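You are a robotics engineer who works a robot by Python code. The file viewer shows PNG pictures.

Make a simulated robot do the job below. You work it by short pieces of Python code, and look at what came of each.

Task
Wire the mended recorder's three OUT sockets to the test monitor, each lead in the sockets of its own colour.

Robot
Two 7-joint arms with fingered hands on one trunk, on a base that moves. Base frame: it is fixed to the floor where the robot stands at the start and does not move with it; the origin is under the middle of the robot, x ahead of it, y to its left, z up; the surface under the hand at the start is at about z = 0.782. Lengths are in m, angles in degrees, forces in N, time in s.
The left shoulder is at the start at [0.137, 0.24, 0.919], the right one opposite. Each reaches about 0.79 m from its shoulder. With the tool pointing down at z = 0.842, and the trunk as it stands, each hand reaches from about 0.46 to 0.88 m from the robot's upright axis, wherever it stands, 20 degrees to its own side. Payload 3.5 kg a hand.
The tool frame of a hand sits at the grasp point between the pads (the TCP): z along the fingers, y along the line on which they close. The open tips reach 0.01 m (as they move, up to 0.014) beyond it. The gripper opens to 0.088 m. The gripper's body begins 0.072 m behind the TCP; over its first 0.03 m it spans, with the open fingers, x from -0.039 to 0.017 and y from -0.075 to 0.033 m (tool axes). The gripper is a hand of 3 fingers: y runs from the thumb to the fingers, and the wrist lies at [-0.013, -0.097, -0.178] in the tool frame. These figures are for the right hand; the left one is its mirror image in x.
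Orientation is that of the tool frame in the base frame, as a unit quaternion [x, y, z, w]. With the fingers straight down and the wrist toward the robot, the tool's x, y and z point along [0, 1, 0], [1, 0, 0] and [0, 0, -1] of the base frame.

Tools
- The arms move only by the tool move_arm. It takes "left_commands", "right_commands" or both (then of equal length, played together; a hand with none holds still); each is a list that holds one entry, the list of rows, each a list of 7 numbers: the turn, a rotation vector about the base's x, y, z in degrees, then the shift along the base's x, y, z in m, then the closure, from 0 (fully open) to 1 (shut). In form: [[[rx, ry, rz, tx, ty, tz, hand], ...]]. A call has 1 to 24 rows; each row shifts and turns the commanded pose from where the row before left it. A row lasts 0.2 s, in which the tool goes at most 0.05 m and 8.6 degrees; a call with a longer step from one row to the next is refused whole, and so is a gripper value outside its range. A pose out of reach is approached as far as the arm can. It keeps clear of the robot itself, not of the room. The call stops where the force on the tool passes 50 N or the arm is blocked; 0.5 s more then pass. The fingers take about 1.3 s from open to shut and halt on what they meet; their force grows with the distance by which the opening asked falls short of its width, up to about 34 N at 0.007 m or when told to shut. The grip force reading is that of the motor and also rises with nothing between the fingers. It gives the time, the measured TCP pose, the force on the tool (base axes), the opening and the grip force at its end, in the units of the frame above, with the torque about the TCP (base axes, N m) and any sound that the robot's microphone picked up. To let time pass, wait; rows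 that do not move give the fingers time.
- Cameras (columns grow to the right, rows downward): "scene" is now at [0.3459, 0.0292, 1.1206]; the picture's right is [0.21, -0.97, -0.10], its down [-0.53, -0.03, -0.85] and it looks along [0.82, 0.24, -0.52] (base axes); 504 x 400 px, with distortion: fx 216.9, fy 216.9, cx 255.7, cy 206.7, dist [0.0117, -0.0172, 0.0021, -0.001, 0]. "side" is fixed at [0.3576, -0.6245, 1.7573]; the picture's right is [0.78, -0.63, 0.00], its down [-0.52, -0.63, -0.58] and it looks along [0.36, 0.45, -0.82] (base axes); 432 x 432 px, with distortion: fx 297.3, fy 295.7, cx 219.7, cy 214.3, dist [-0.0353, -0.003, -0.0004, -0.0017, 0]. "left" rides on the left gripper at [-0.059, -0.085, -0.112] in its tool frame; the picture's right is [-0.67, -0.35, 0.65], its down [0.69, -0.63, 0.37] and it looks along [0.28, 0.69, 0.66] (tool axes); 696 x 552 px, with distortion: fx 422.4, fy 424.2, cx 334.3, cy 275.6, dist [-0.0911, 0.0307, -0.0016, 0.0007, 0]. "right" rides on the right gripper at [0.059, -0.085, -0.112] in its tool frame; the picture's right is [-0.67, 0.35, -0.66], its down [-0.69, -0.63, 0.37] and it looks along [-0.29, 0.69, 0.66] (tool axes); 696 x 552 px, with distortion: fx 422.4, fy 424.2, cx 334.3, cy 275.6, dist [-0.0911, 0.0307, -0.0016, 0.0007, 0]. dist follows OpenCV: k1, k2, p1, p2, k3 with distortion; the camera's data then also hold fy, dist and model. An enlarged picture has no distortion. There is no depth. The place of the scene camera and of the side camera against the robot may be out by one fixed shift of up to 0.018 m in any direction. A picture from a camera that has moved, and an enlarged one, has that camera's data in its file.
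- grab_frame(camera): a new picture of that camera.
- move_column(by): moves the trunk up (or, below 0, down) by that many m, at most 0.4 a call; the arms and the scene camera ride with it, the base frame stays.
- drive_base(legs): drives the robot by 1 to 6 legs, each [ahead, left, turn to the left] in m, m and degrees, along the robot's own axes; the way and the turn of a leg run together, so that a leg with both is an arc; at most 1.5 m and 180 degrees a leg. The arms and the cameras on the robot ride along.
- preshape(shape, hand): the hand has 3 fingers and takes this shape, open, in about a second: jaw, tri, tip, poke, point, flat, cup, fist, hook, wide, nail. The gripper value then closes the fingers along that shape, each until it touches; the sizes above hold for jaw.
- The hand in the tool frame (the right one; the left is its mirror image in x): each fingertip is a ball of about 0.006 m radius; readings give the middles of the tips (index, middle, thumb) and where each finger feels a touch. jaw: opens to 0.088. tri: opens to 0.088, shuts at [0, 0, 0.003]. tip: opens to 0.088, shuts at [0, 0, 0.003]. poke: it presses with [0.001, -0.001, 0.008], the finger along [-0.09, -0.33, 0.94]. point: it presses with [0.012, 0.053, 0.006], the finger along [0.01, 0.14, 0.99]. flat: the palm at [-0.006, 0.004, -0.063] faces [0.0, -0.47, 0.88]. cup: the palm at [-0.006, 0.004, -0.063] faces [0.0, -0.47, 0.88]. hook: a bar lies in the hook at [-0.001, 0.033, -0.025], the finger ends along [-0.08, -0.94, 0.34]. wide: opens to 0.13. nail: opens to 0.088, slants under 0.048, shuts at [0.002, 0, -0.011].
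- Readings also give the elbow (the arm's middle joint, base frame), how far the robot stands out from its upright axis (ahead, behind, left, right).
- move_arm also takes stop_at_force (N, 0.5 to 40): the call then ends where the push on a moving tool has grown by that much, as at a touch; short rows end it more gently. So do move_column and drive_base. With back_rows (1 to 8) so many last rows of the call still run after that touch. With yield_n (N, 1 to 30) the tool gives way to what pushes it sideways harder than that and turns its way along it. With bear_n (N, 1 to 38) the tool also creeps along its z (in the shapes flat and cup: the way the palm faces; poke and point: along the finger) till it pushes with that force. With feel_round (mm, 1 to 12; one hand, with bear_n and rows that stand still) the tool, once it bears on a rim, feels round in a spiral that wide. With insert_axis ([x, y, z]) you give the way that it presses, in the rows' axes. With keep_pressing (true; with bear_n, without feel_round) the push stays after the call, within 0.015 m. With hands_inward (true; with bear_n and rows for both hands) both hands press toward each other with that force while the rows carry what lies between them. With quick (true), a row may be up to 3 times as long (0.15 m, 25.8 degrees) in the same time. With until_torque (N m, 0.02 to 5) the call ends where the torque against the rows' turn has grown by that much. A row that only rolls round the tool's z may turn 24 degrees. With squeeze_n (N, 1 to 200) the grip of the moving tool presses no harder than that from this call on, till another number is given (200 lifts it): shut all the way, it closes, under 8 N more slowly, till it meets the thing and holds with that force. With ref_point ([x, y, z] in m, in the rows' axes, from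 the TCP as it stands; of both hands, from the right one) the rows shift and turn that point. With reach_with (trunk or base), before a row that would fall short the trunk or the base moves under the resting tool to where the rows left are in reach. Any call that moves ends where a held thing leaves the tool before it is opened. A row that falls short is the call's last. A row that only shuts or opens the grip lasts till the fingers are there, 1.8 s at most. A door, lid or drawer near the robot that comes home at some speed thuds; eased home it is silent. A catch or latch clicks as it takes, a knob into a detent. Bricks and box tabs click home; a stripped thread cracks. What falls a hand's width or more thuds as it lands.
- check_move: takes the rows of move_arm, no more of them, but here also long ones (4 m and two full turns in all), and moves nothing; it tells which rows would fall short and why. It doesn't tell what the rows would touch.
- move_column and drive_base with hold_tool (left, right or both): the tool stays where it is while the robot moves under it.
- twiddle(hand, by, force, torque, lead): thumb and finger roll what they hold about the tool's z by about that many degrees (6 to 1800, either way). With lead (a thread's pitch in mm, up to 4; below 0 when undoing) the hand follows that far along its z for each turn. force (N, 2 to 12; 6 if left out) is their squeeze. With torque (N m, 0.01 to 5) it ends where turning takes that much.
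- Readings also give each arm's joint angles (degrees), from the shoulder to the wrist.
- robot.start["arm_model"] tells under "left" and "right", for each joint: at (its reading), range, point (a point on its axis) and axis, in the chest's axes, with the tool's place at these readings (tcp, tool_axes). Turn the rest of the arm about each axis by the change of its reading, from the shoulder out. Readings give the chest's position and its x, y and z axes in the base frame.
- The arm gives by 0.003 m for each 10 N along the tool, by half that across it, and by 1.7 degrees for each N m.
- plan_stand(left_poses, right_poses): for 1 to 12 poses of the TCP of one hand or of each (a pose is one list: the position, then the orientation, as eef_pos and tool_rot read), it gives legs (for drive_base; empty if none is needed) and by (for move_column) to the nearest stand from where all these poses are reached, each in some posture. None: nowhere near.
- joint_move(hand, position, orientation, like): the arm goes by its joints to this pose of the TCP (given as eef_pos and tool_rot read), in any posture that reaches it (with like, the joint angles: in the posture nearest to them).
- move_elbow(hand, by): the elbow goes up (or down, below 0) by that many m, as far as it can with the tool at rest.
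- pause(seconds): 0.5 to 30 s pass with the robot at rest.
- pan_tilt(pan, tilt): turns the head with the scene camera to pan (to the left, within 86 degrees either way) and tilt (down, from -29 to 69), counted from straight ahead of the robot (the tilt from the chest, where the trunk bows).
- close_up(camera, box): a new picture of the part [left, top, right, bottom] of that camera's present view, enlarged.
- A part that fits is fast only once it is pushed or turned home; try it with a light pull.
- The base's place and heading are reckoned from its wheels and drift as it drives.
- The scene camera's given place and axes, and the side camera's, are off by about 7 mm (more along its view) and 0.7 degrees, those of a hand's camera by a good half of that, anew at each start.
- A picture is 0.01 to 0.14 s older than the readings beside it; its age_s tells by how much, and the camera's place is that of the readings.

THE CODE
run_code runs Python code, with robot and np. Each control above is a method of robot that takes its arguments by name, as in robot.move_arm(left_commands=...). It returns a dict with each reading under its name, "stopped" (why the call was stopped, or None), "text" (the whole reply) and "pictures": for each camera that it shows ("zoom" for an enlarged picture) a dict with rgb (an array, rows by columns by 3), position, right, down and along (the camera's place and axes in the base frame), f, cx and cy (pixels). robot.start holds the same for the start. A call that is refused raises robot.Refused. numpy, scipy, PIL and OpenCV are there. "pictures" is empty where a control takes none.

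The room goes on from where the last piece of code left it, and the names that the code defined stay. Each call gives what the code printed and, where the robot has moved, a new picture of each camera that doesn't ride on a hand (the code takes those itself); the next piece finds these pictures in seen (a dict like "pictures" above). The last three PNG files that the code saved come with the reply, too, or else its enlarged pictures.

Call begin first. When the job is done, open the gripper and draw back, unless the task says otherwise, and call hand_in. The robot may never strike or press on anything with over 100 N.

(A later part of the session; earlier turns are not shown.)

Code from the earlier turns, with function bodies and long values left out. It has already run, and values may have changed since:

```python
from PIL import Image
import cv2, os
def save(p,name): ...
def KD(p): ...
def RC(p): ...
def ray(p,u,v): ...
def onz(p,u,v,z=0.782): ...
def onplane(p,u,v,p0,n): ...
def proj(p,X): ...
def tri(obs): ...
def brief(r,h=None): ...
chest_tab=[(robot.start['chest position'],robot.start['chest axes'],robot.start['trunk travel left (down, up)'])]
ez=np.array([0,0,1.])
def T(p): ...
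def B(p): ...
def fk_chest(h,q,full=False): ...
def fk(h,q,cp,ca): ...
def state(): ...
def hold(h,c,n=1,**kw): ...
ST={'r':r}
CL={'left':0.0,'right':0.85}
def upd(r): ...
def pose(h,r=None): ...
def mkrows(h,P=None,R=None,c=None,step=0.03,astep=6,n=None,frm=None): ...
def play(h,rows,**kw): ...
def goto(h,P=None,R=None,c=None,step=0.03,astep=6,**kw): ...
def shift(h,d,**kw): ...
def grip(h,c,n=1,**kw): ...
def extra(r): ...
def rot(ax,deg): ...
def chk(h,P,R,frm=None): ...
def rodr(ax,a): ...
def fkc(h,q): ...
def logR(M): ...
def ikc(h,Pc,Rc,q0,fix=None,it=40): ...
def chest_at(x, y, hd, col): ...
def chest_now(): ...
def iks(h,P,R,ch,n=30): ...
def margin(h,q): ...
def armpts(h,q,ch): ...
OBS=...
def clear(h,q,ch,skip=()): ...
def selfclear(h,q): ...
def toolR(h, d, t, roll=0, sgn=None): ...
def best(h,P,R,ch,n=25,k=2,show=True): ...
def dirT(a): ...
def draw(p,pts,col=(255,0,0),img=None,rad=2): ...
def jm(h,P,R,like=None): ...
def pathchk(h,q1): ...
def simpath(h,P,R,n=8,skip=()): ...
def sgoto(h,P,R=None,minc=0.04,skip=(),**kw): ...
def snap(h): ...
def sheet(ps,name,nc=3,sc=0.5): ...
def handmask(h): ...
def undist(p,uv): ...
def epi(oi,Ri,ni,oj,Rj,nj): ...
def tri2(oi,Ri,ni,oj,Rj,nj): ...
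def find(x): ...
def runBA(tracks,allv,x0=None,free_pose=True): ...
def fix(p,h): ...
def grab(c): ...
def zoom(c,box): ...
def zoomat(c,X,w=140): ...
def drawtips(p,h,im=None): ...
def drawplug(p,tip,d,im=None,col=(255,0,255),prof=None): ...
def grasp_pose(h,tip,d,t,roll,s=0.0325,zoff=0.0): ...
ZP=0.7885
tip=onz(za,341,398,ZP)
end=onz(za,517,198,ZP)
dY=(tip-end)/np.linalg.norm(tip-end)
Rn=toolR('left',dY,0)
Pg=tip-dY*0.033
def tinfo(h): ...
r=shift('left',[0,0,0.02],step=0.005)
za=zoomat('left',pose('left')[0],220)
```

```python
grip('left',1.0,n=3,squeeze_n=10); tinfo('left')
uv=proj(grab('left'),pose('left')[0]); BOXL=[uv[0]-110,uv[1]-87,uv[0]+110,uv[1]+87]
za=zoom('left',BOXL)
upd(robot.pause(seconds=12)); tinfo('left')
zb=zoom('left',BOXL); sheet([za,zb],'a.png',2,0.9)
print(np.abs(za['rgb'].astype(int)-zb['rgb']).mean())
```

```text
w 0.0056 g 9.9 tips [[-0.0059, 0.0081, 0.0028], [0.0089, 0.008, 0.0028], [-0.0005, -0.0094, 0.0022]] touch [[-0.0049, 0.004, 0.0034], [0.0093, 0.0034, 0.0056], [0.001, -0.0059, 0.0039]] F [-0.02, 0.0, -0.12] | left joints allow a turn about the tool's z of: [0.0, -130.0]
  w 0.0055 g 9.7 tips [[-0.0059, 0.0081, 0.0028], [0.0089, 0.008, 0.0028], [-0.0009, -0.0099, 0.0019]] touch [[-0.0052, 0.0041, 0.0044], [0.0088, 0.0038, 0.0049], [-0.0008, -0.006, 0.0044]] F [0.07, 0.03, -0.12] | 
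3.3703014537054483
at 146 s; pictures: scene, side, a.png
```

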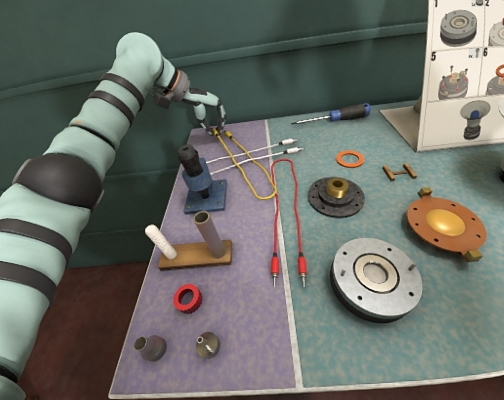

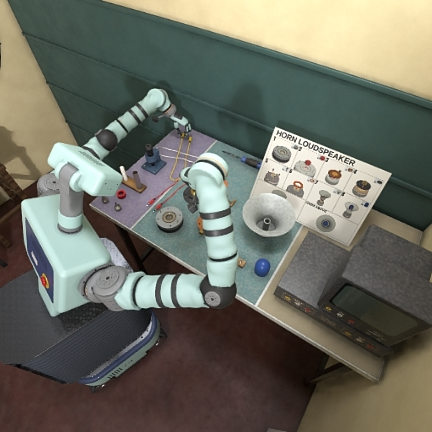

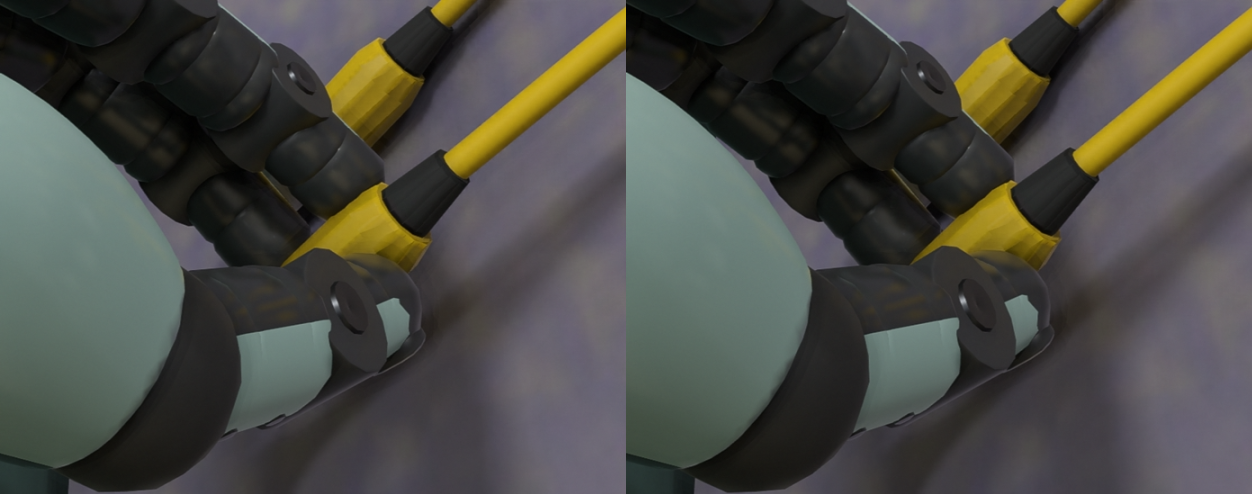

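```python
shift('left',np.cross(ez,dY)*0.006-dY*0.008+[0,0,-0.012],step=0.006)
r=shift('left',[0,0,-0.014],step=0.0015,stop_at_force=2.5); brief(r,'left')
r=grip('left',0.8,n=3); tinfo('left')
r=grip('left',0.8,n=4,bear_n=4); tinfo('left')
r=grip('left',1.0,n=4,squeeze_n=5,bear_n=4); tinfo('left')
z0=zoom('left',BOXL)
r=shift('left',[0,0,0.015],step=0.005); tinfo('left')
za=zoom('left',BOXL)
upd(robot.pause(seconds=20)); tinfo('left')
zb=zoom('left',BOXL); sheet([z0,za,zb],'a.png',3,0.66)
def flow(a,b,box):
    l,t,r_,b_=box; g=lambda p:cv2.cvtColor(p['rgb'],cv2.COLOR_RGB2GRAY)[t:b_,l:r_].astype(np.float32)
    return cv2.phaseCorrelate(g(a),g(b),cv2.createHanningWindow((r_-l,b_-t),cv2.CV_32F))
print(flow(z0,za,(400,130,560,290)),flow(za,zb,(400,130,560,290)))
```

```text
STOPPED stopped in row 7 (left hand): the force on the tool changed by as much as was asked; the commanded pose now lies on the row's line, as far along as the tool got
t=148.7 stopped=stopped in row 7 (left hand): the force on the tool changed by as much as was asked; the commanded pose now lies on the row's line, as far along as the tool got base=[0.1594, 0.0326, 0.5] chest=[0.2639, 0.031, 0.938] travel=[-0.044, 0.41]
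 left: pos=[0.9174, 0.3508, 0.7937] q=[0.931, 0.365, 0.002, 0.0] F=[0.4, 0.1, 0.5] w=0.0056 g=10.0 j=[92.1, 55.4, -29.8, 47.1, 113.9, -94.8, -13.6] elb=[0.5782, 0.4256, 0.9065]
  w 0.0175 g 0.0 tips [[-0.0058, 0.0147, 0.0038], [0.0092, 0.0147, 0.0025], [-0.0015, -0.0161, 0.002]] touch None F [0.18, 0.1, 0.52] | left joints allow a turn about the tool's z of: [10.0, -140.0]
  w 0.018 g 0.1 tips [[-0.0058, 0.0147, 0.0038], [0.0092, 0.0147, 0.0025], [0.0004, -0.0164, 0.002]] touch [[-0.0075, 0.015, 0.0102], None, [-0.0029, -0.018, 0.0097]] F [0.79, 0.52, 2.75] | left joints allow a turn about the tool's z of: [10.0, -140.0]
  w 0.0066 g 5.1 tips [[-0.0046, 0.0087, 0.0039], [0.009, 0.0091, 0.0031], [0.0006, -0.0113, 0.0021]] touch [[-0.0064, 0.0085, 0.007], [0.0093, 0.0039, 0.0024], [-0.0002, -0.0053, 0.0025]] F [1.99, -1.51, 4.22] | left joints allow a turn about the tool's z of: [10.0, -140.0]
  w 0.006 g 4.8 tips [[-0.0046, 0.0087, 0.0039], [0.009, 0.0091, 0.0031], [0.0005, -0.0105, 0.0033]] touch [[-0.0049, 0.0046, 0.0038], [0.009, 0.0044, 0.0028], [-0.0004, -0.0059, 0.0025]] F [0.1, 0.6, 0.1] | left joints allow a turn about the tool's z of: [10.0, -140.0]
  w 0.006 g 5.3 tips [[-0.0046, 0.0087, 0.0039], [0.009, 0.0091, 0.0031], [0.0005, -0.0105, 0.0033]] touch [[-0.0043, 0.0047, 0.0052], [0.0091, 0.0038, 0.0024], [-0.0003, -0.0055, 0.003]] F [-0.01, -0.05, -0.13] | 
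((1.2260809450721553, 0.7975800230951933), 0.7501433619856834) ((-0.2621098797831678, -0.08195927099077949), 0.9534915540367365)
at 174 s; pictures: scene, side, a.png
```

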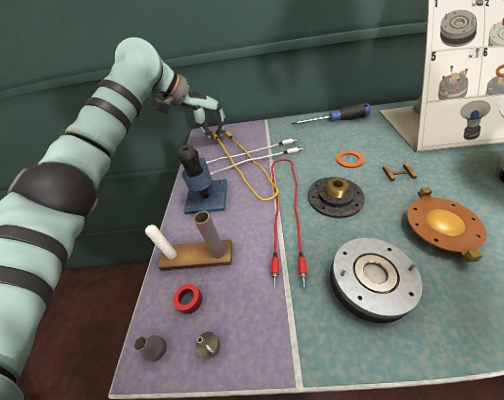

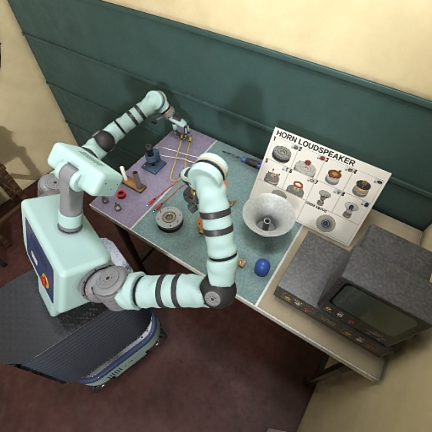

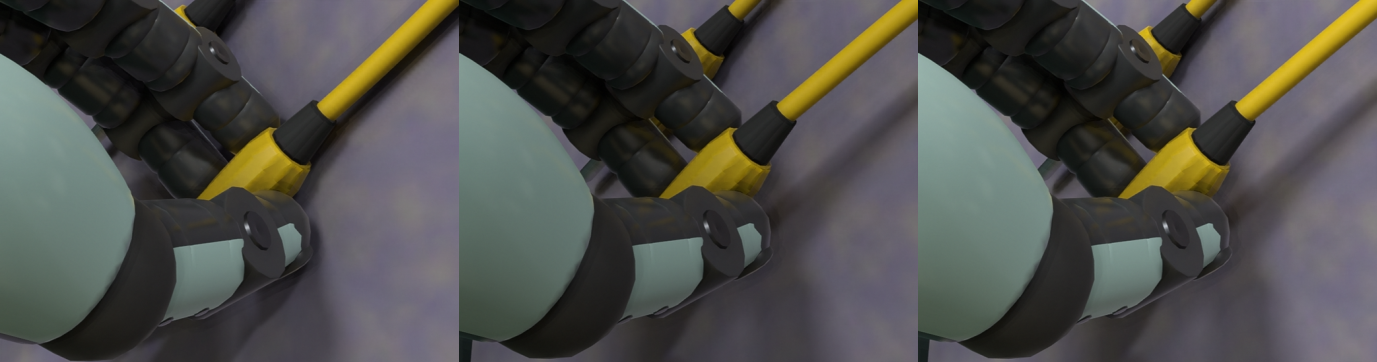

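```python
r=sgoto('left',B([0.93,0.03,0.93]),toolR('left',dirT(15),5),minc=0.004,skip=('table',),step=0.015); tinfo('left')
r=sgoto('left',B([0.85,-0.01,1.0]),toolR('left',dirT(10),10),minc=0.012,step=0.015); tinfo('left')
r=upd(robot.move_column(by=0.13,hold_tool='left')); brief(r); print(extra(r))
chest_tab.append((r['chest position'],r['chest axes'],r['trunk travel left (down, up)']))
upd(robot.pan_tilt(pan=12,tilt=18))
save(zoomat('scene',B([0.88,-0.02,0.88]),170),'a.png')
```

```text
w 0.006 g 5.1 tips [[-0.0046, 0.0087, 0.0039], [0.009, 0.0091, 0.0031], [0.0005, -0.0105, 0.0033]] touch [[-0.0049, 0.0049, 0.004], [0.0083, 0.0036, 0.0034], [-0.0006, -0.0067, 0.0036]] F [0.1, 0.2, 0.2] | left joints allow a turn about the tool's z of: [30.0, -160.0]
  w 0.0059 g 5.0 tips [[-0.0046, 0.0087, 0.0039], [0.009, 0.0091, 0.0031], [0.0005, -0.0105, 0.0033]] touch [[-0.0053, 0.0043, 0.0042], [0.0098, 0.0043, 0.0027], [0.0, -0.0065, 0.0026]] F [-0.7, 0.5, -1.1] | left joints allow a turn about the tool's z of: [40.0, -160.0]
t=181.1 stopped=None base=[0.1595, 0.0326, 0.5] chest=[0.1989, 0.0307, 1.0904] travel=[-0.174, 0.28]
 left: pos=[0.8133, 0.2515, 0.9982] q=[0.967, 0.239, 0.082, -0.024] F=[1.1, 0.0, 0.5] w=0.0059 g=4.8 j=[78.8, 53.1, -32.6, 73.6, 113.2, -95.0, -6.2] elb=[0.5042, 0.4316, 1.0665]
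 right: pos=[0.6603, -0.1487, 1.2133] q=[-0.065, 0.983, 0.018, 0.168] F=[-0.2, 0.0, 0.3] w=0.0189 g=0.1 j=[102.7, 69.8, -37.0, 87.9, 157.2, -112.3, -9.9] elb=[0.4681, -0.3983, 1.1913]
at 182 s; pictures: scene, side, a.png
```

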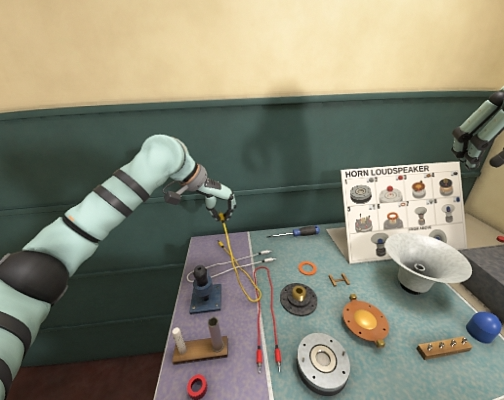

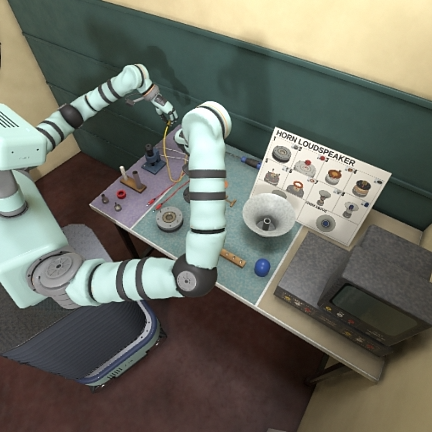

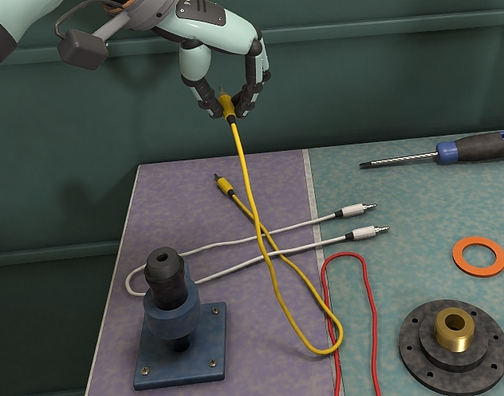

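```python
ims=[]
for P in [(0.79,-0.05,1.08),(0.77,-0.06,1.14),(0.76,-0.06,1.19)]:
    r=sgoto('left',B(P),toolR('left',dirT(5),10),minc=0.02,step=0.012); tinfo('left')
    ims.append(zoomat('scene',B([0.88,-0.04,0.88]),170))
sheet(ims,'a.png',3,0.9)
```

```text
w 0.0059 g 5.3 tips [[-0.0046, 0.0087, 0.0039], [0.0093, 0.0083, 0.0036], [0.0005, -0.0105, 0.0033]] touch [[-0.0051, 0.005, 0.004], [0.009, 0.0036, 0.0029], [-0.0006, -0.0059, 0.0033]] F [-0.1, 0.4, -0.1] | left joints allow a turn about the tool's z of: [50.0, -160.0]
  w 0.0059 g 5.1 tips [[-0.0046, 0.0087, 0.0039], [0.0093, 0.0083, 0.0036], [0.0005, -0.0105, 0.0033]] touch [[-0.0055, 0.0054, 0.004], [0.0092, 0.0043, 0.003], [-0.0006, -0.0063, 0.0026]] F [0.0, 0.8, -0.7] | left joints allow a turn about the tool's z of: [40.0, -160.0]
  w 0.0059 g 5.0 tips [[-0.0046, 0.0087, 0.0039], [0.0093, 0.0083, 0.0036], [0.0005, -0.0105, 0.0033]] touch [[-0.005, 0.0047, 0.0029], [0.0087, 0.0039, 0.0031], [-0.0002, -0.006, 0.0036]] F [0.0, 0.1, -0.8] | left joints allow a turn about the tool's z of: [40.0, -150.0]
at 188 s; pictures: scene, side, a.png
```

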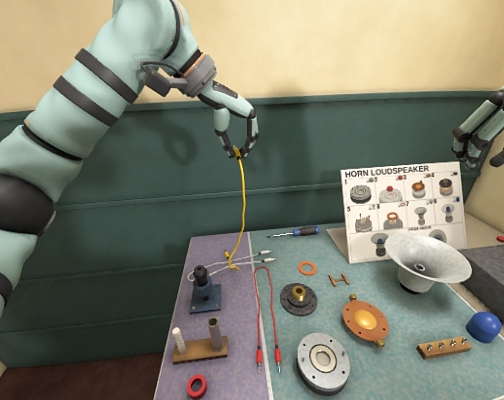

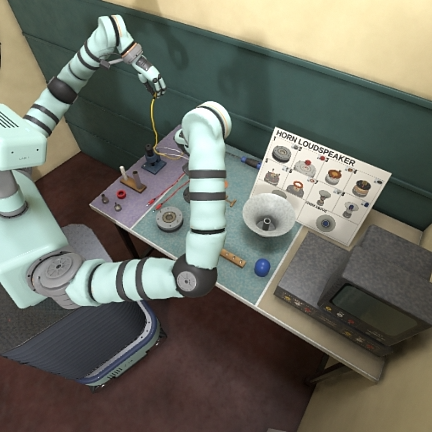

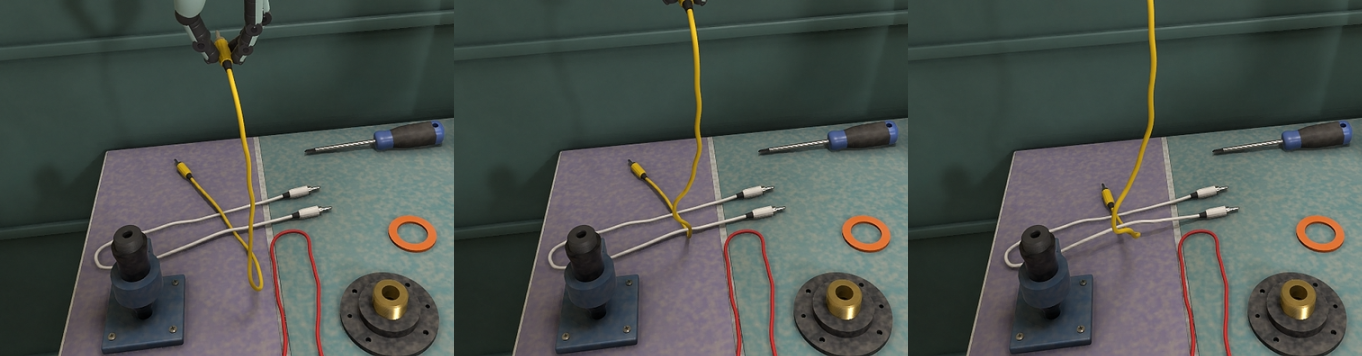

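```python
X=B([0.89,-0.01,0.81])
save(zoomat('right',X,220),'a.png'); save(zoomat('scene',X,84),'b.png'); save(zoomat('left',X,240),'c.png')
```

```text
at 188 s; pictures: a.png, b.png, c.png
```

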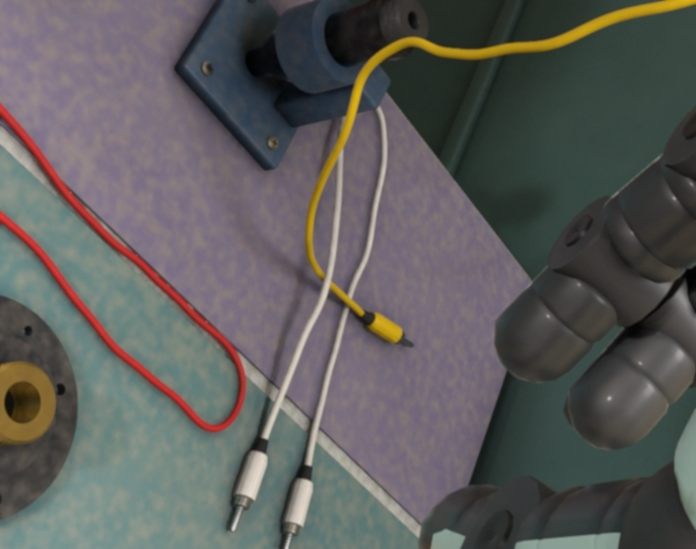

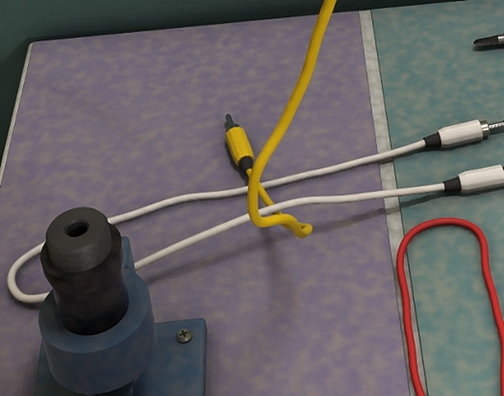

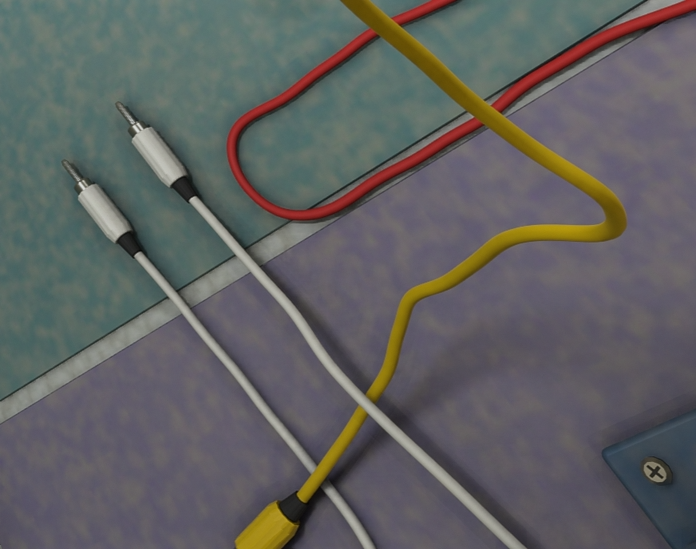

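```python
ims=[]
for P in [(0.71,-0.08,1.19),(0.66,-0.09,1.19),(0.61,-0.10,1.195)]:
    r=sgoto('left',B(P),toolR('left',dirT(0),10),minc=0.02,step=0.01); tinfo('left')
    if r is None: break
    ims.append(zoomat('right',B([0.85,-0.03,0.81]),240))
sheet(ims,'a.png',3,0.66); brief(ST['r'])
```

```text
w 0.0059 g 4.9 tips [[-0.0046, 0.0087, 0.0039], [0.0093, 0.0083, 0.0036], [0.0005, -0.0105, 0.0033]] touch [[-0.0053, 0.005, 0.0032], [0.0087, 0.0048, 0.0021], [0.0008, -0.0063, 0.003]] F [0.3, 0.5, -0.1] | left joints allow a turn about the tool's z of: [30.0, -150.0]
  w 0.0059 g 4.9 tips [[-0.0046, 0.0087, 0.0039], [0.0093, 0.0083, 0.0036], [0.0005, -0.0105, 0.0033]] touch [[-0.005, 0.0048, 0.0025], [0.0083, 0.0035, 0.0034], [0.0, -0.0065, 0.0031]] F [0.2, 0.5, 0.0] | left joints allow a turn about the tool's z of: [30.0, -140.0]
  w 0.0059 g 4.5 tips [[-0.0046, 0.0087, 0.0039], [0.0093, 0.0083, 0.0036], [0.0005, -0.0105, 0.0033]] touch [[-0.0046, 0.0048, 0.003], [0.0089, 0.0039, 0.003], [-0.0008, -0.0055, 0.0028]] F [0.3, -0.7, 0.3] | left joints allow a turn about the tool's z of: [40.0, -130.0]
t=193.2 stopped=None base=[0.1594, 0.0326, 0.5] chest=[0.1984, 0.0312, 1.0906] travel=[-0.174, 0.28]
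 left: pos=[0.6102, 0.0908, 1.1941] q=[0.984, 0.154, 0.086, -0.013] F=[0.3, -0.7, 0.3] w=0.0059 g=4.5 j=[110.1, 57.2, -41.7, 102.0, 137.8, -105.4, 35.9] elb=[0.5031, 0.4055, 1.2086]
 right: pos=[0.6598, -0.1484, 1.2142] q=[-0.065, 0.983, 0.018, 0.169] F=[0.2, 0.6, 0.5] w=0.0189 g=0.0 j=[102.8, 69.6, -37.0, 87.8, 157.1, -112.3, -9.8] elb=[0.4684, -0.3999, 1.1903]
at 193 s; pictures: scene, side, a.png
```

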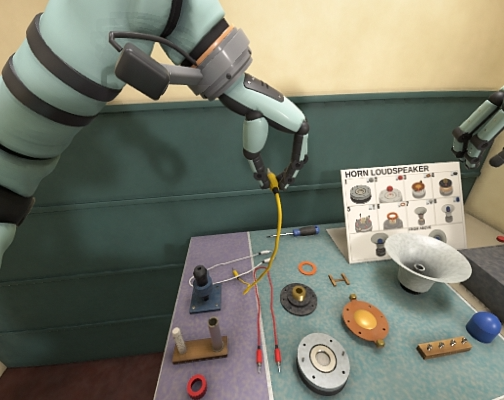

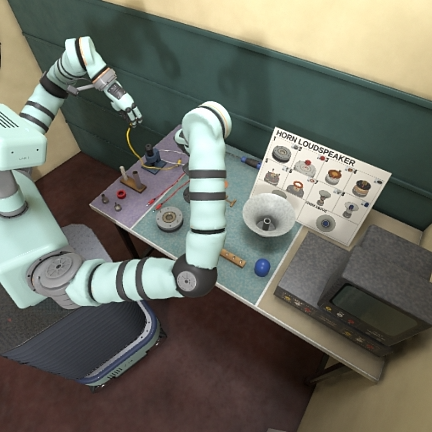

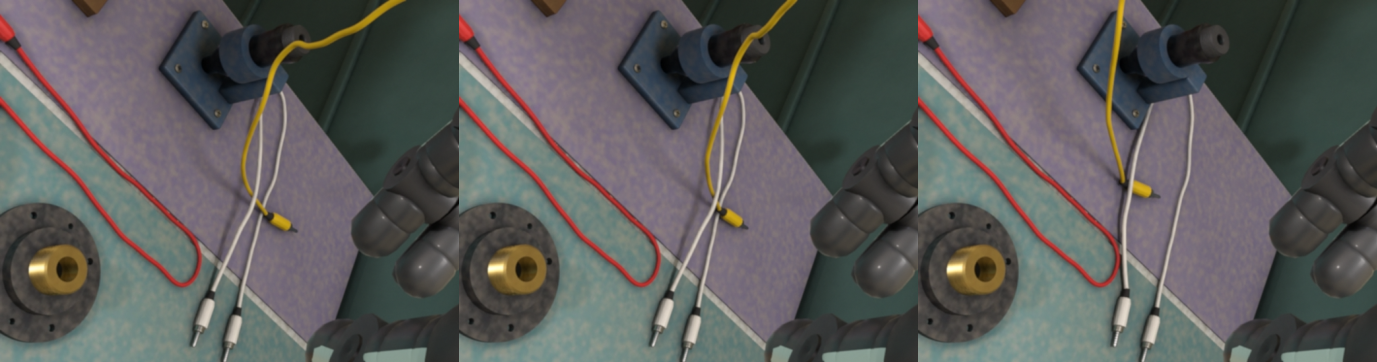

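```python
X=B([0.86,-0.03,0.80])
save(zoomat('right',X,130),'a.png'); save(zoomat('scene',X,84),'b.png'); save(zoomat('side',X,72),'c.png')
```

```text
at 194 s; pictures: a.png, b.png, c.png
```

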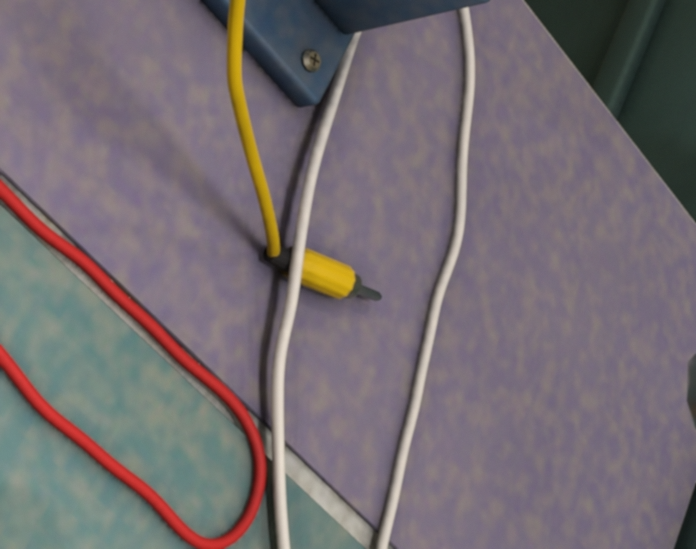

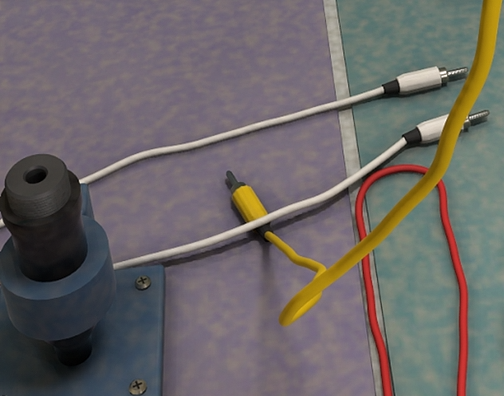

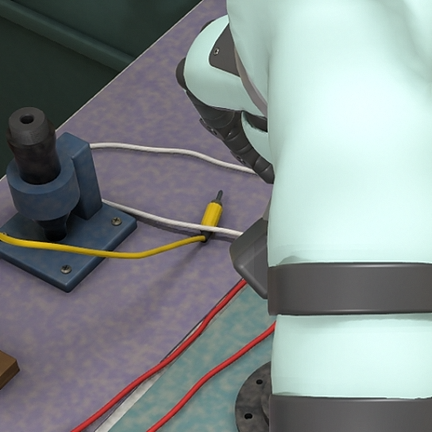

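```python
r=upd(robot.move_column(by=0.12,hold_tool='left')); brief(r); print(extra(r))
chest_tab.append((r['chest position'],r['chest axes'],r['trunk travel left (down, up)']))
ims=[]
for P in [(0.63,-0.09,1.23),(0.66,-0.08,1.27),(0.70,-0.07,1.31)]:
    r=sgoto('left',B(P),toolR('left',dirT(0),10),minc=0.02,step=0.008); tinfo('left')
    if r is None: break
    ims.append(zoomat('right',B([0.83,-0.03,0.81]),160))
sheet(ims,'a.png',3,0.66); brief(ST['r'])
```

```text
t=196.7 stopped=None base=[0.1595, 0.0326, 0.5] chest=[0.1562, 0.0292, 1.2182] travel=[-0.294, 0.16]
 left: pos=[0.612, 0.09, 1.1935] q=[0.984, 0.154, 0.085, -0.013] F=[-0.5, 0.5, -0.3] w=0.0059 g=5.1 j=[82.2, 51.7, -42.0, 109.3, 117.5, -94.1, 27.3] elb=[0.4691, 0.4201, 1.2462]
 right: pos=[0.6587, -0.1492, 1.3345] q=[-0.065, 0.983, 0.018, 0.168] F=[-0.2, -0.6, 0.2] w=0.0189 g=0.0 j=[94.9, 62.1, -38.8, 78.5, 153.7, -113.2, -15.9] elb=[0.4466, -0.3766, 1.3188]

  w 0.0059 g 4.9 tips [[-0.0046, 0.0087, 0.0039], [0.0093, 0.0083, 0.0036], [0.0005, -0.0105, 0.0033]] touch [[-0.0043, 0.0047, 0.0038], [0.0093, 0.0032, 0.0039], [-0.0007, -0.0057, 0.003]] F [-0.1, 0.3, 0.3] | left joints allow a turn about the tool's z of: [50.0, -150.0]
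STOPPED stopped in row 7 (left hand): the held thing left the tool; the commanded pose is now the measured one
goto err left 0.0082 0.5
left joints allow a turn about the tool's z of: [50.0, -150.0] | heard: thud | stopped in row 7 (left hand): the held thing left the tool; the commanded pose is now the measured one
  w 0.0 g 3.5 tips [[-0.0051, 0.0041, 0.0043], [0.0089, 0.0025, 0.0036], [0.0002, -0.0067, 0.0026]] touch None F [0.1, -0.8, -0.5] | left joints allow a turn about the tool's z of: [50.0, -150.0] | heard: thud | stopped in row 7 (left hand): the held thing left the tool; the commanded pose is now the measured one
  w 0.0 g 4.8 tips [[-0.0046, 0.0021, 0.0042], [0.0103, 0.0012, 0.0035], [0.0002, -0.0041, 0.0022]] touch None F [0.9, 0.1, -0.2] | left joints allow a turn about the tool's z of: [40.0, -150.0]
t=202.4 stopped=None base=[0.1594, 0.0326, 0.5] chest=[0.1561, 0.0292, 1.2182] travel=[-0.293, 0.161]
 left: pos=[0.6893, 0.1458, 1.3085] q=[0.984, 0.152, 0.087, -0.014] F=[0.9, 0.1, -0.2] w=0.0 g=4.8 j=[97.1, 50.7, -41.1, 77.0, 134.3, -108.4, 12.1] elb=[0.4701, 0.3941, 1.3142]
 right: pos=[0.6583, -0.1495, 1.3352] q=[-0.065, 0.983, 0.019, 0.17] F=[0.3, -0.1, 0.5] w=0.0189 g=0.1 j=[95.1, 62.2, -38.9, 78.5, 153.7, -113.2, -15.8] elb=[0.4429, -0.3797, 1.3185]
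at 202 s; pictures: scene, side, a.png
```

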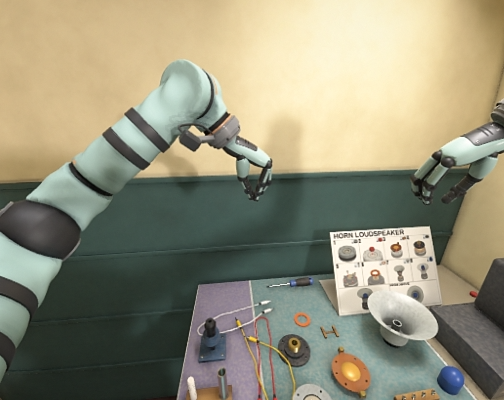

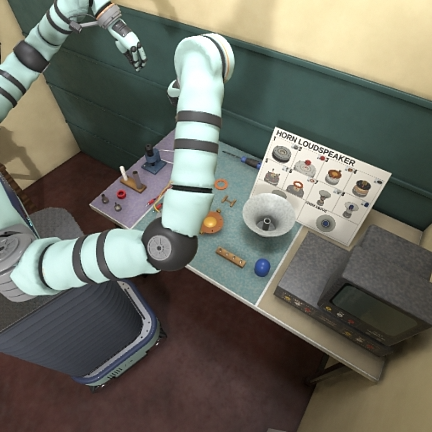

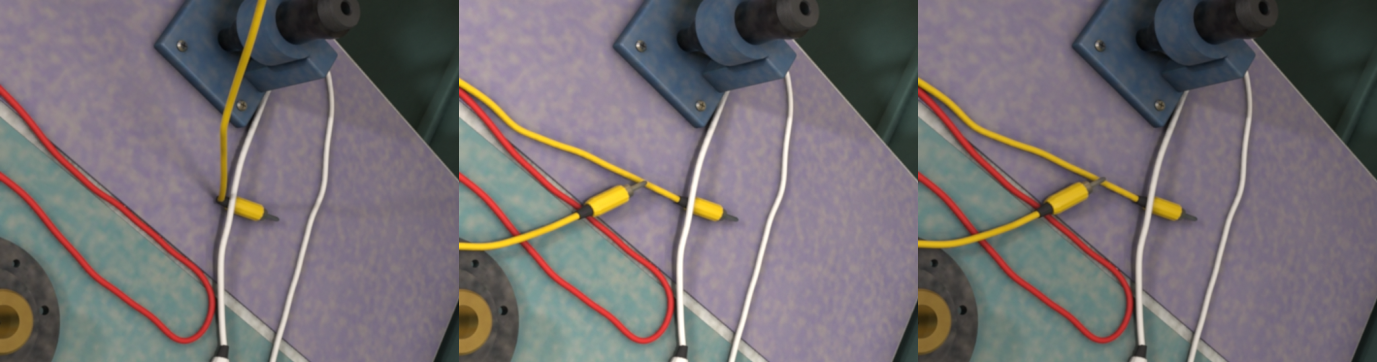

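```python
upd(robot.pan_tilt(pan=8,tilt=42))
save(zoomat('scene',B([0.72,-0.12,0.79]),200),'a.png')
save(grab('right'),'b.png'); save(grab('left'),'c.png')
```

```text
at 204 s; pictures: scene, side, a.png, b.png, c.png
```

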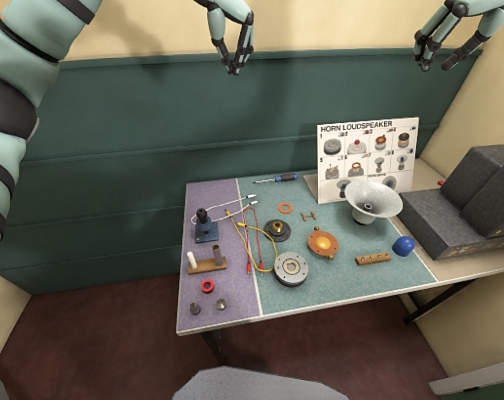

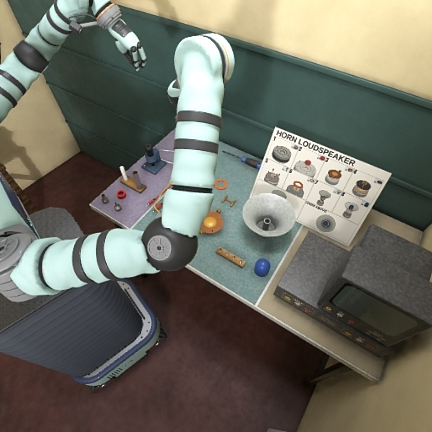

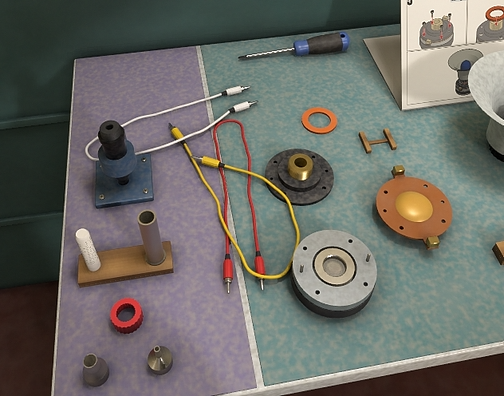

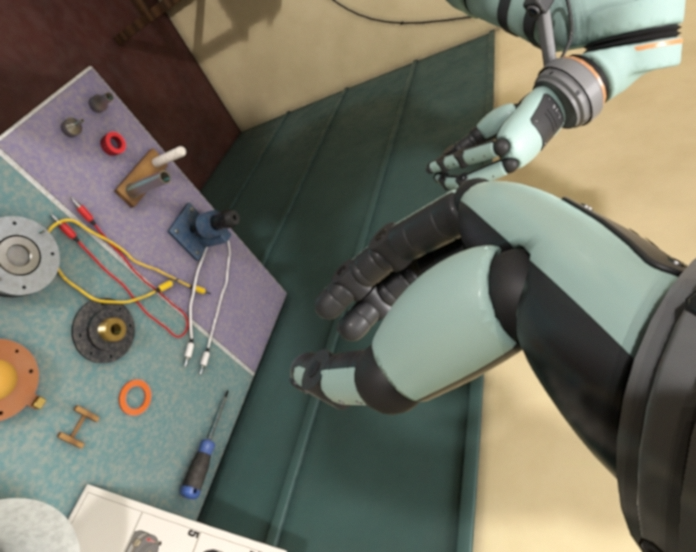

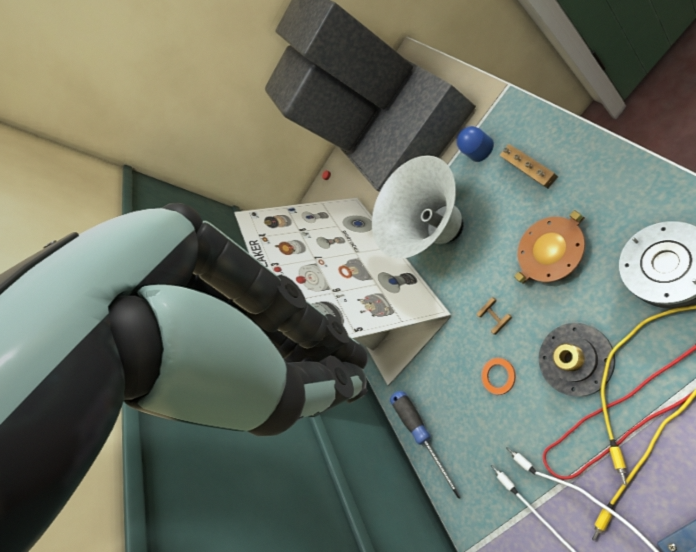

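```python
lp=grab('left')
zw=zoomat('left',B([0.92,-0.11,0.79]),130); save(zw,'a.png')
print(chest_tab)
def chest_at(x,y,hd,col):
    cs=[0,0.043,0.116,0.174,0.238,0.294,0.455]
    cx=np.interp(col,cs,[0.13,0.105,0.064,0.039,0.012,-0.003,-0.03]); cz=np.interp(col,cs,[0.885,0.938,1.031,1.09,1.162,1.218,1.38]); pt=np.interp(col,cs,[31,25.7,17.3,12.3,7.3,4.5,0])
    Rz=rot(ez,hd); return np.array([x,y,0])+Rz@np.array([cx,0,cz]), Rz@rot([0,1,0],pt)
for u,v in [(0.17,-0.02),(0.2,0.1),(0.2,-0.15)]:
  for hd in [0,15,30]:
    for col in [0.05,0.12]:
        b=B([u,v,0]); ch=chest_at(b[0],b[1],hd+17.8,col)
        for h,P,a in [('right',B([0.94,-0.125,0.793]),-78)]:
            o=best(h,P,toolR(h,dirT(a),25),ch,n=14,show=False)
            o=[x for x in o if x[1][4]>0 and x[1][5]<0] or o
            if o: print(h,u,v,hd,col,np.round(o[0][1]),round(o[0][2]),o[0][3],o[0][4])
```

```text
[([0.1059, 0.002, 0.9337], [[0.8989, -0.0004, -0.4381], [0.0, 1.0, -0.001], [0.4381, 0.0009, 0.8989]], [-0.04, 0.415]), ([0.012, 0.0005, 1.1621], [[0.9918, -0.0001, -0.1278], [0.0, 1.0, -0.001], [0.1278, 0.001, 0.9918]], [-0.24, 0.215]), ([0.2242, 0.0309, 1.0308], [[0.9548, 0.005, -0.2971], [-0.0053, 1.0, -0.0001], [0.2971, 0.0016, 0.9548]], [-0.115, 0.339]), ([0.2644, 0.0308, 0.9391], [[0.9026, 0.0047, -0.4305], [-0.0053, 1.0, -0.0001], [0.4305, 0.0024, 0.9026]], [-0.043, 0.411]), ([0.1989, 0.0307, 1.0904], [[0.9767, 0.0052, -0.2145], [-0.0053, 1.0, 0.0], [0.2145, 0.0011, 0.9767]], [-0.174, 0.28]), ([0.1562, 0.0292, 1.2182], [[0.9973, 0.0053, -0.0735], [-0.0053, 1.0, 0.0004], [0.0735, 0.0, 0.9973]], [-0.294, 0.16])]
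right 0.17 -0.02 0 0.05 [106.  34. -61.  63.  70. -97.  61.] 57 (np.float64(0.023), 'low', 14) 0.172
right 0.17 -0.02 0 0.12 [ 93.  19. -59.  39.  54. -76.  47.] 37 (np.float64(0.023), 'low', 14) 0.17
right 0.17 -0.02 15 0.05 [  84.   55.  -37.   87.   70. -115.   67.] 49 (np.float64(-0.023), 'low', 4) 0.226
right 0.17 -0.02 15 0.12 [ 73.  44. -41.  72.  54. -96.  58.] 67 (np.float64(0.023), 'low', 14) 0.219
right 0.17 -0.02 30 0.05 [107.  96. -87. 103.  82. -87.  77.] 41 (np.float64(0.023), 'low', 14) 0.257
right 0.17 -0.02 30 0.12 [ 54.  70. -34.  90.  63. -96.  68.] 54 (np.float64(0.023), 'low', 14) 0.27
right 0.2 0.1 0 0.05 [ 148.   44. -147.   83.   96.  -40.   64.] 0 (np.float64(0.023), 'low', 14) 0.141
right 0.2 0.1 0 0.12 [ 79.  40. -49.  67.  55. -84.  47.] 63 (np.float64(0.023), 'low', 14) 0.209
right 0.2 0.1 15 0.05 [  72.   78.  -35.  100.   77. -101.   62.] 44 (np.float64(0.015), 'low', 4) 0.25
right 0.2 0.1 15 0.12 [ 61.  64. -39.  88.  61. -89.  56.] 56 (np.float64(0.023), 'low', 14) 0.258
right 0.2 0.1 30 0.05 [-55. 106.  70. 103.  79. -73.  63.] 11 (np.float64(0.023), 'low', 14) 0.279
right 0.2 0.1 30 0.12 [ 56.  99. -59. 100.  66. -66.  69.] 44 (np.float64(0.023), 'low', 14) 0.29
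right 0.2 -0.15 0 0.05 [ 113.   14.  -64.   49.   70. -101.   68.] 37 (np.float64(0.023), 'low', 14) 0.143
right 0.2 -0.15 15 0.05 [  87.   28.  -28.   79.   58. -133.   74.] 31 (np.float64(-0.064), 'low', 4) 0.188
right 0.2 -0.15 15 0.12 [ 92.  34. -71.  63.  67. -95.  77.] 57 (np.float64(0.023), 'low', 14) 0.191
right 0.2 -0.15 30 0.05 [-66. 144.  90.  89.  88. -99.  89.] 0 (np.float64(0.023), 'low', 14) 0.207
right 0.2 -0.15 30 0.12 [  70.   56.  -48.   86.   66. -110.   84.] 54 (np.float64(-0.003), 'horn', 4) 0.24
at 204 s; pictures: a.png
```

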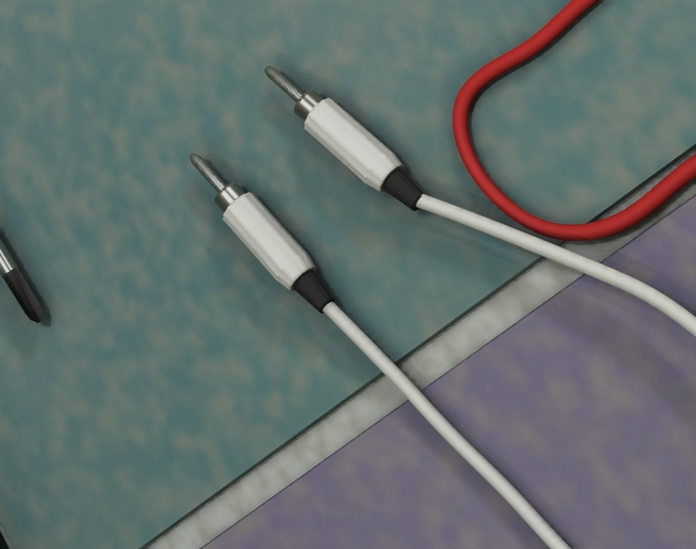

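```python
r=upd(robot.preshape(shape='tip',hand='left')); CL['left']=0
r=upd(robot.preshape(shape='tip',hand='right')); CL['right']=0
r=upd(robot.drive_base(legs=[[0.01,0.02,21]])); brief(r); print(extra(r))
r=upd(robot.move_column(by=-0.175)); brief(r); print(extra(r))
for c in (0.6,0.85,0.75):
    r=grip('right',c,n=2); print(c,r['right_width'],r['right_fingertips'])
tipW=onz(zw,193,156,ZP); e=onz(zw,329,306,ZP); dW=(tipW-e)/np.linalg.norm(tipW-e); print(T(tipW),np.linalg.norm(tipW-e),np.degrees(np.arctan2(*T(dW)[[1,0]])))
Rw=toolR('right',dW,25)
print(simpath('right',tipW-dW*0.034+B([-0.03,0,0.2]),Rw),chk('right',tipW-dW*0.034+B([-0.03,0,0.2]),Rw))
upd(robot.pan_tilt(pan=-3,tilt=18))
```

```text
t=207.4 stopped=None base=[0.1667, 0.0535, 20.5] chest=[0.1641, 0.0472, 1.2168] travel=[-0.293, 0.161]
 left: pos=[0.6224, 0.3415, 1.3085] q=[0.942, 0.323, 0.084, -0.03] F=[1.0, -0.7, 0.9] w=0.0835 g=0.1 j=[97.1, 50.7, -41.1, 77.2, 134.2, -108.4, 12.1] elb=[0.3331, 0.4986, 1.3128]
 right: pos=[0.6992, 0.0541, 1.3346] q=[-0.237, 0.957, 0.049, 0.163] F=[-0.4, 0.6, 0.3] w=0.0801 g=0.1 j=[95.1, 62.2, -38.9, 78.5, 153.8, -113.2, -15.8] elb=[0.5759, -0.2359, 1.3177]

t=210.2 stopped=None base=[0.1666, 0.0535, 20.5] chest=[0.2248, 0.0726, 1.0327] travel=[-0.118, 0.336]
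 left: pos=[0.6194, 0.3425, 1.1362] q=[0.942, 0.322, 0.086, -0.03] F=[-0.3, 0.1, 1.1] w=0.0835 g=0.1 j=[113.0, 63.6, -44.3, 92.6, 140.8, -105.8, 21.5] elb=[0.3622, 0.5467, 1.1407]
 right: pos=[0.694, 0.0531, 1.1616] q=[-0.236, 0.956, 0.048, 0.167] F=[0.7, -0.2, -1.0] w=0.0801 g=0.2 j=[107.0, 73.1, -34.3, 92.5, 158.9, -113.0, -5.4] elb=[0.6253, -0.2475, 1.1321]

0.6 0.0353 [[-0.0001, 0.0229, 0.0032], [-0.0077, -0.0034, -0.0404], [0.0007, -0.0237, 0.0026]]
0.85 0.0144 [[0.0014, 0.0085, 0.0017], [-0.0077, -0.0034, -0.0404], [0.0, -0.0096, 0.0008]]
0.75 0.0195 [[0.0012, 0.0169, 0.0035], [-0.0084, -0.0031, -0.0392], [0.0006, -0.0176, 0.0029]]
[ 0.941  -0.157   0.7885] 0.0521815823468823 -78.87003694170376
((np.float64(0.144), 'press', 15), 18, array([ 110.,   42.,  -67.,   66.,   86., -103.,   62.])) every row is in reach
right fingertips at the last pose, as now bent (base frame): [[0.914, 0.166, 0.985], [0.892, 0.165, 1.028], [0.884, 0.149, 0.986]]
at 216 s; pictures: scene, side
```

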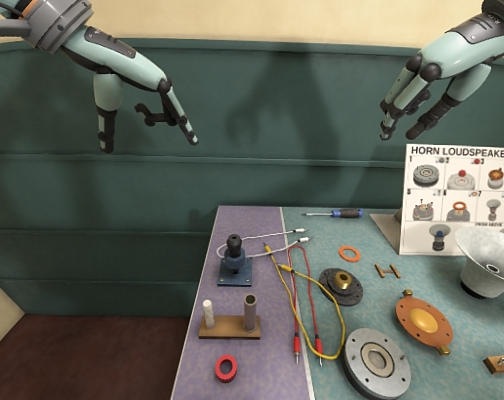

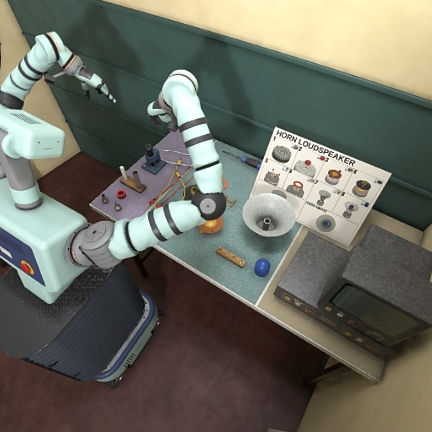

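```python
r=sgoto('right',tipW-dW*0.034+B([-0.03,0,0.2]),Rw)
r=sgoto('right',tipW-dW*0.034+B([0,0,0.07]),Rw,minc=0.02); brief(ST['r'],'right')
za=zoomat('right',tipW-dW*0.03+[0,0,0.02],280); Image.fromarray(drawtips(za,'right',drawplug(za,tipW,dW))).save('a.png')
save(zoomat('scene',pose('right')[0]+[0,0,0.03],130),'c.png')
```

```text
t=221.8 stopped=None base=[0.1666, 0.0535, 20.5] chest=[0.2254, 0.0731, 1.0334] travel=[-0.118, 0.336]
 right: pos=[0.9265, 0.1687, 0.8568] q=[0.496, 0.841, -0.11, 0.185] F=[-0.4, 0.5, -0.4] w=0.0196 g=0.1 j=[98.6, 36.6, -69.1, 60.8, 71.3, -87.9, 59.4] elb=[0.6621, -0.0755, 1.0275]
at 222 s; pictures: scene, side, a.png, c.png
```

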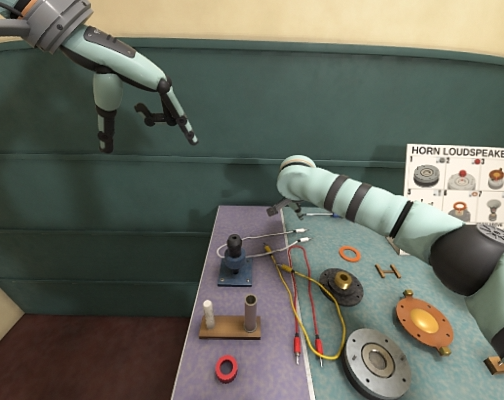

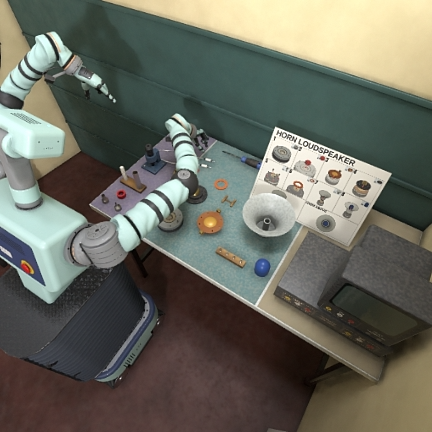

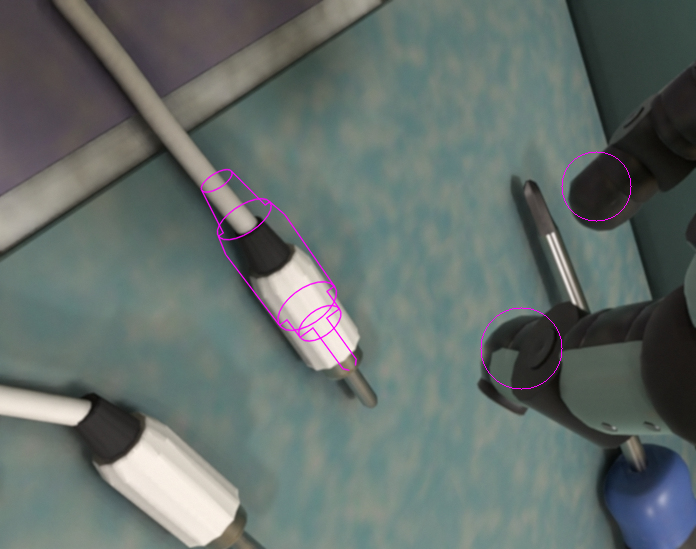

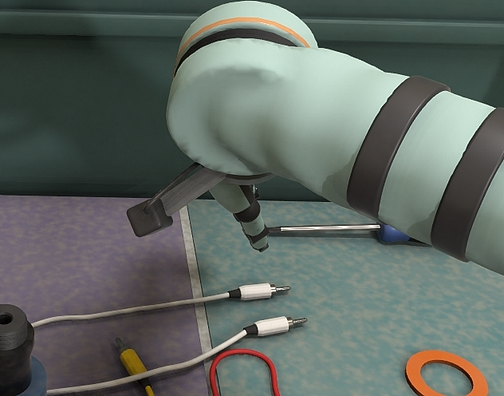

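```python
def plug2(p,a,b,z=ZP):
    tip=onz(p,*a,z); e=onz(p,*b,z); L=np.linalg.norm(tip-e); d=(tip-e)/L
    print('plug',T(tip),'len',round(L,4),'dir',round(np.degrees(np.arctan2(*T(d)[[1,0]])),1))
    return (tip+e)/2+d*0.02625,d
tipW,dW=plug2(za,(372,403),(247,224))
Rw=toolR('right',dW,25); Pg=tipW-dW*0.033-Rw@np.array([0.0008,0,0.003]); 
r=sgoto('right',Pg+[0,0,0.018],Rw,minc=0.005,skip=('table',),step=0.015); brief(ST['r'],'right')
za=zoomat('right',Pg+[0,0,0.008],240); Image.fromarray(drawtips(za,'right',drawplug(za,tipW,dW))).save('a.png')
save(zoomat('scene',pose('right')[0]+[0,0,0.01],84),'c.png')
```

```text
plug [ 0.9419 -0.1675  0.7885] len 0.0522 dir -79.9
t=222.8 stopped=None base=[0.1666, 0.0535, 20.5] chest=[0.2269, 0.0736, 1.0307] travel=[-0.118, 0.336]
 right: pos=[0.9341, 0.1579, 0.8112] q=[0.504, 0.836, -0.11, 0.189] F=[-0.5, 0.3, -0.6] w=0.0196 g=0.1 j=[96.1, 36.6, -72.7, 59.8, 67.9, -82.5, 60.8] elb=[0.6614, -0.0763, 1.0066]
at 223 s; pictures: scene, side, a.png, c.png
```

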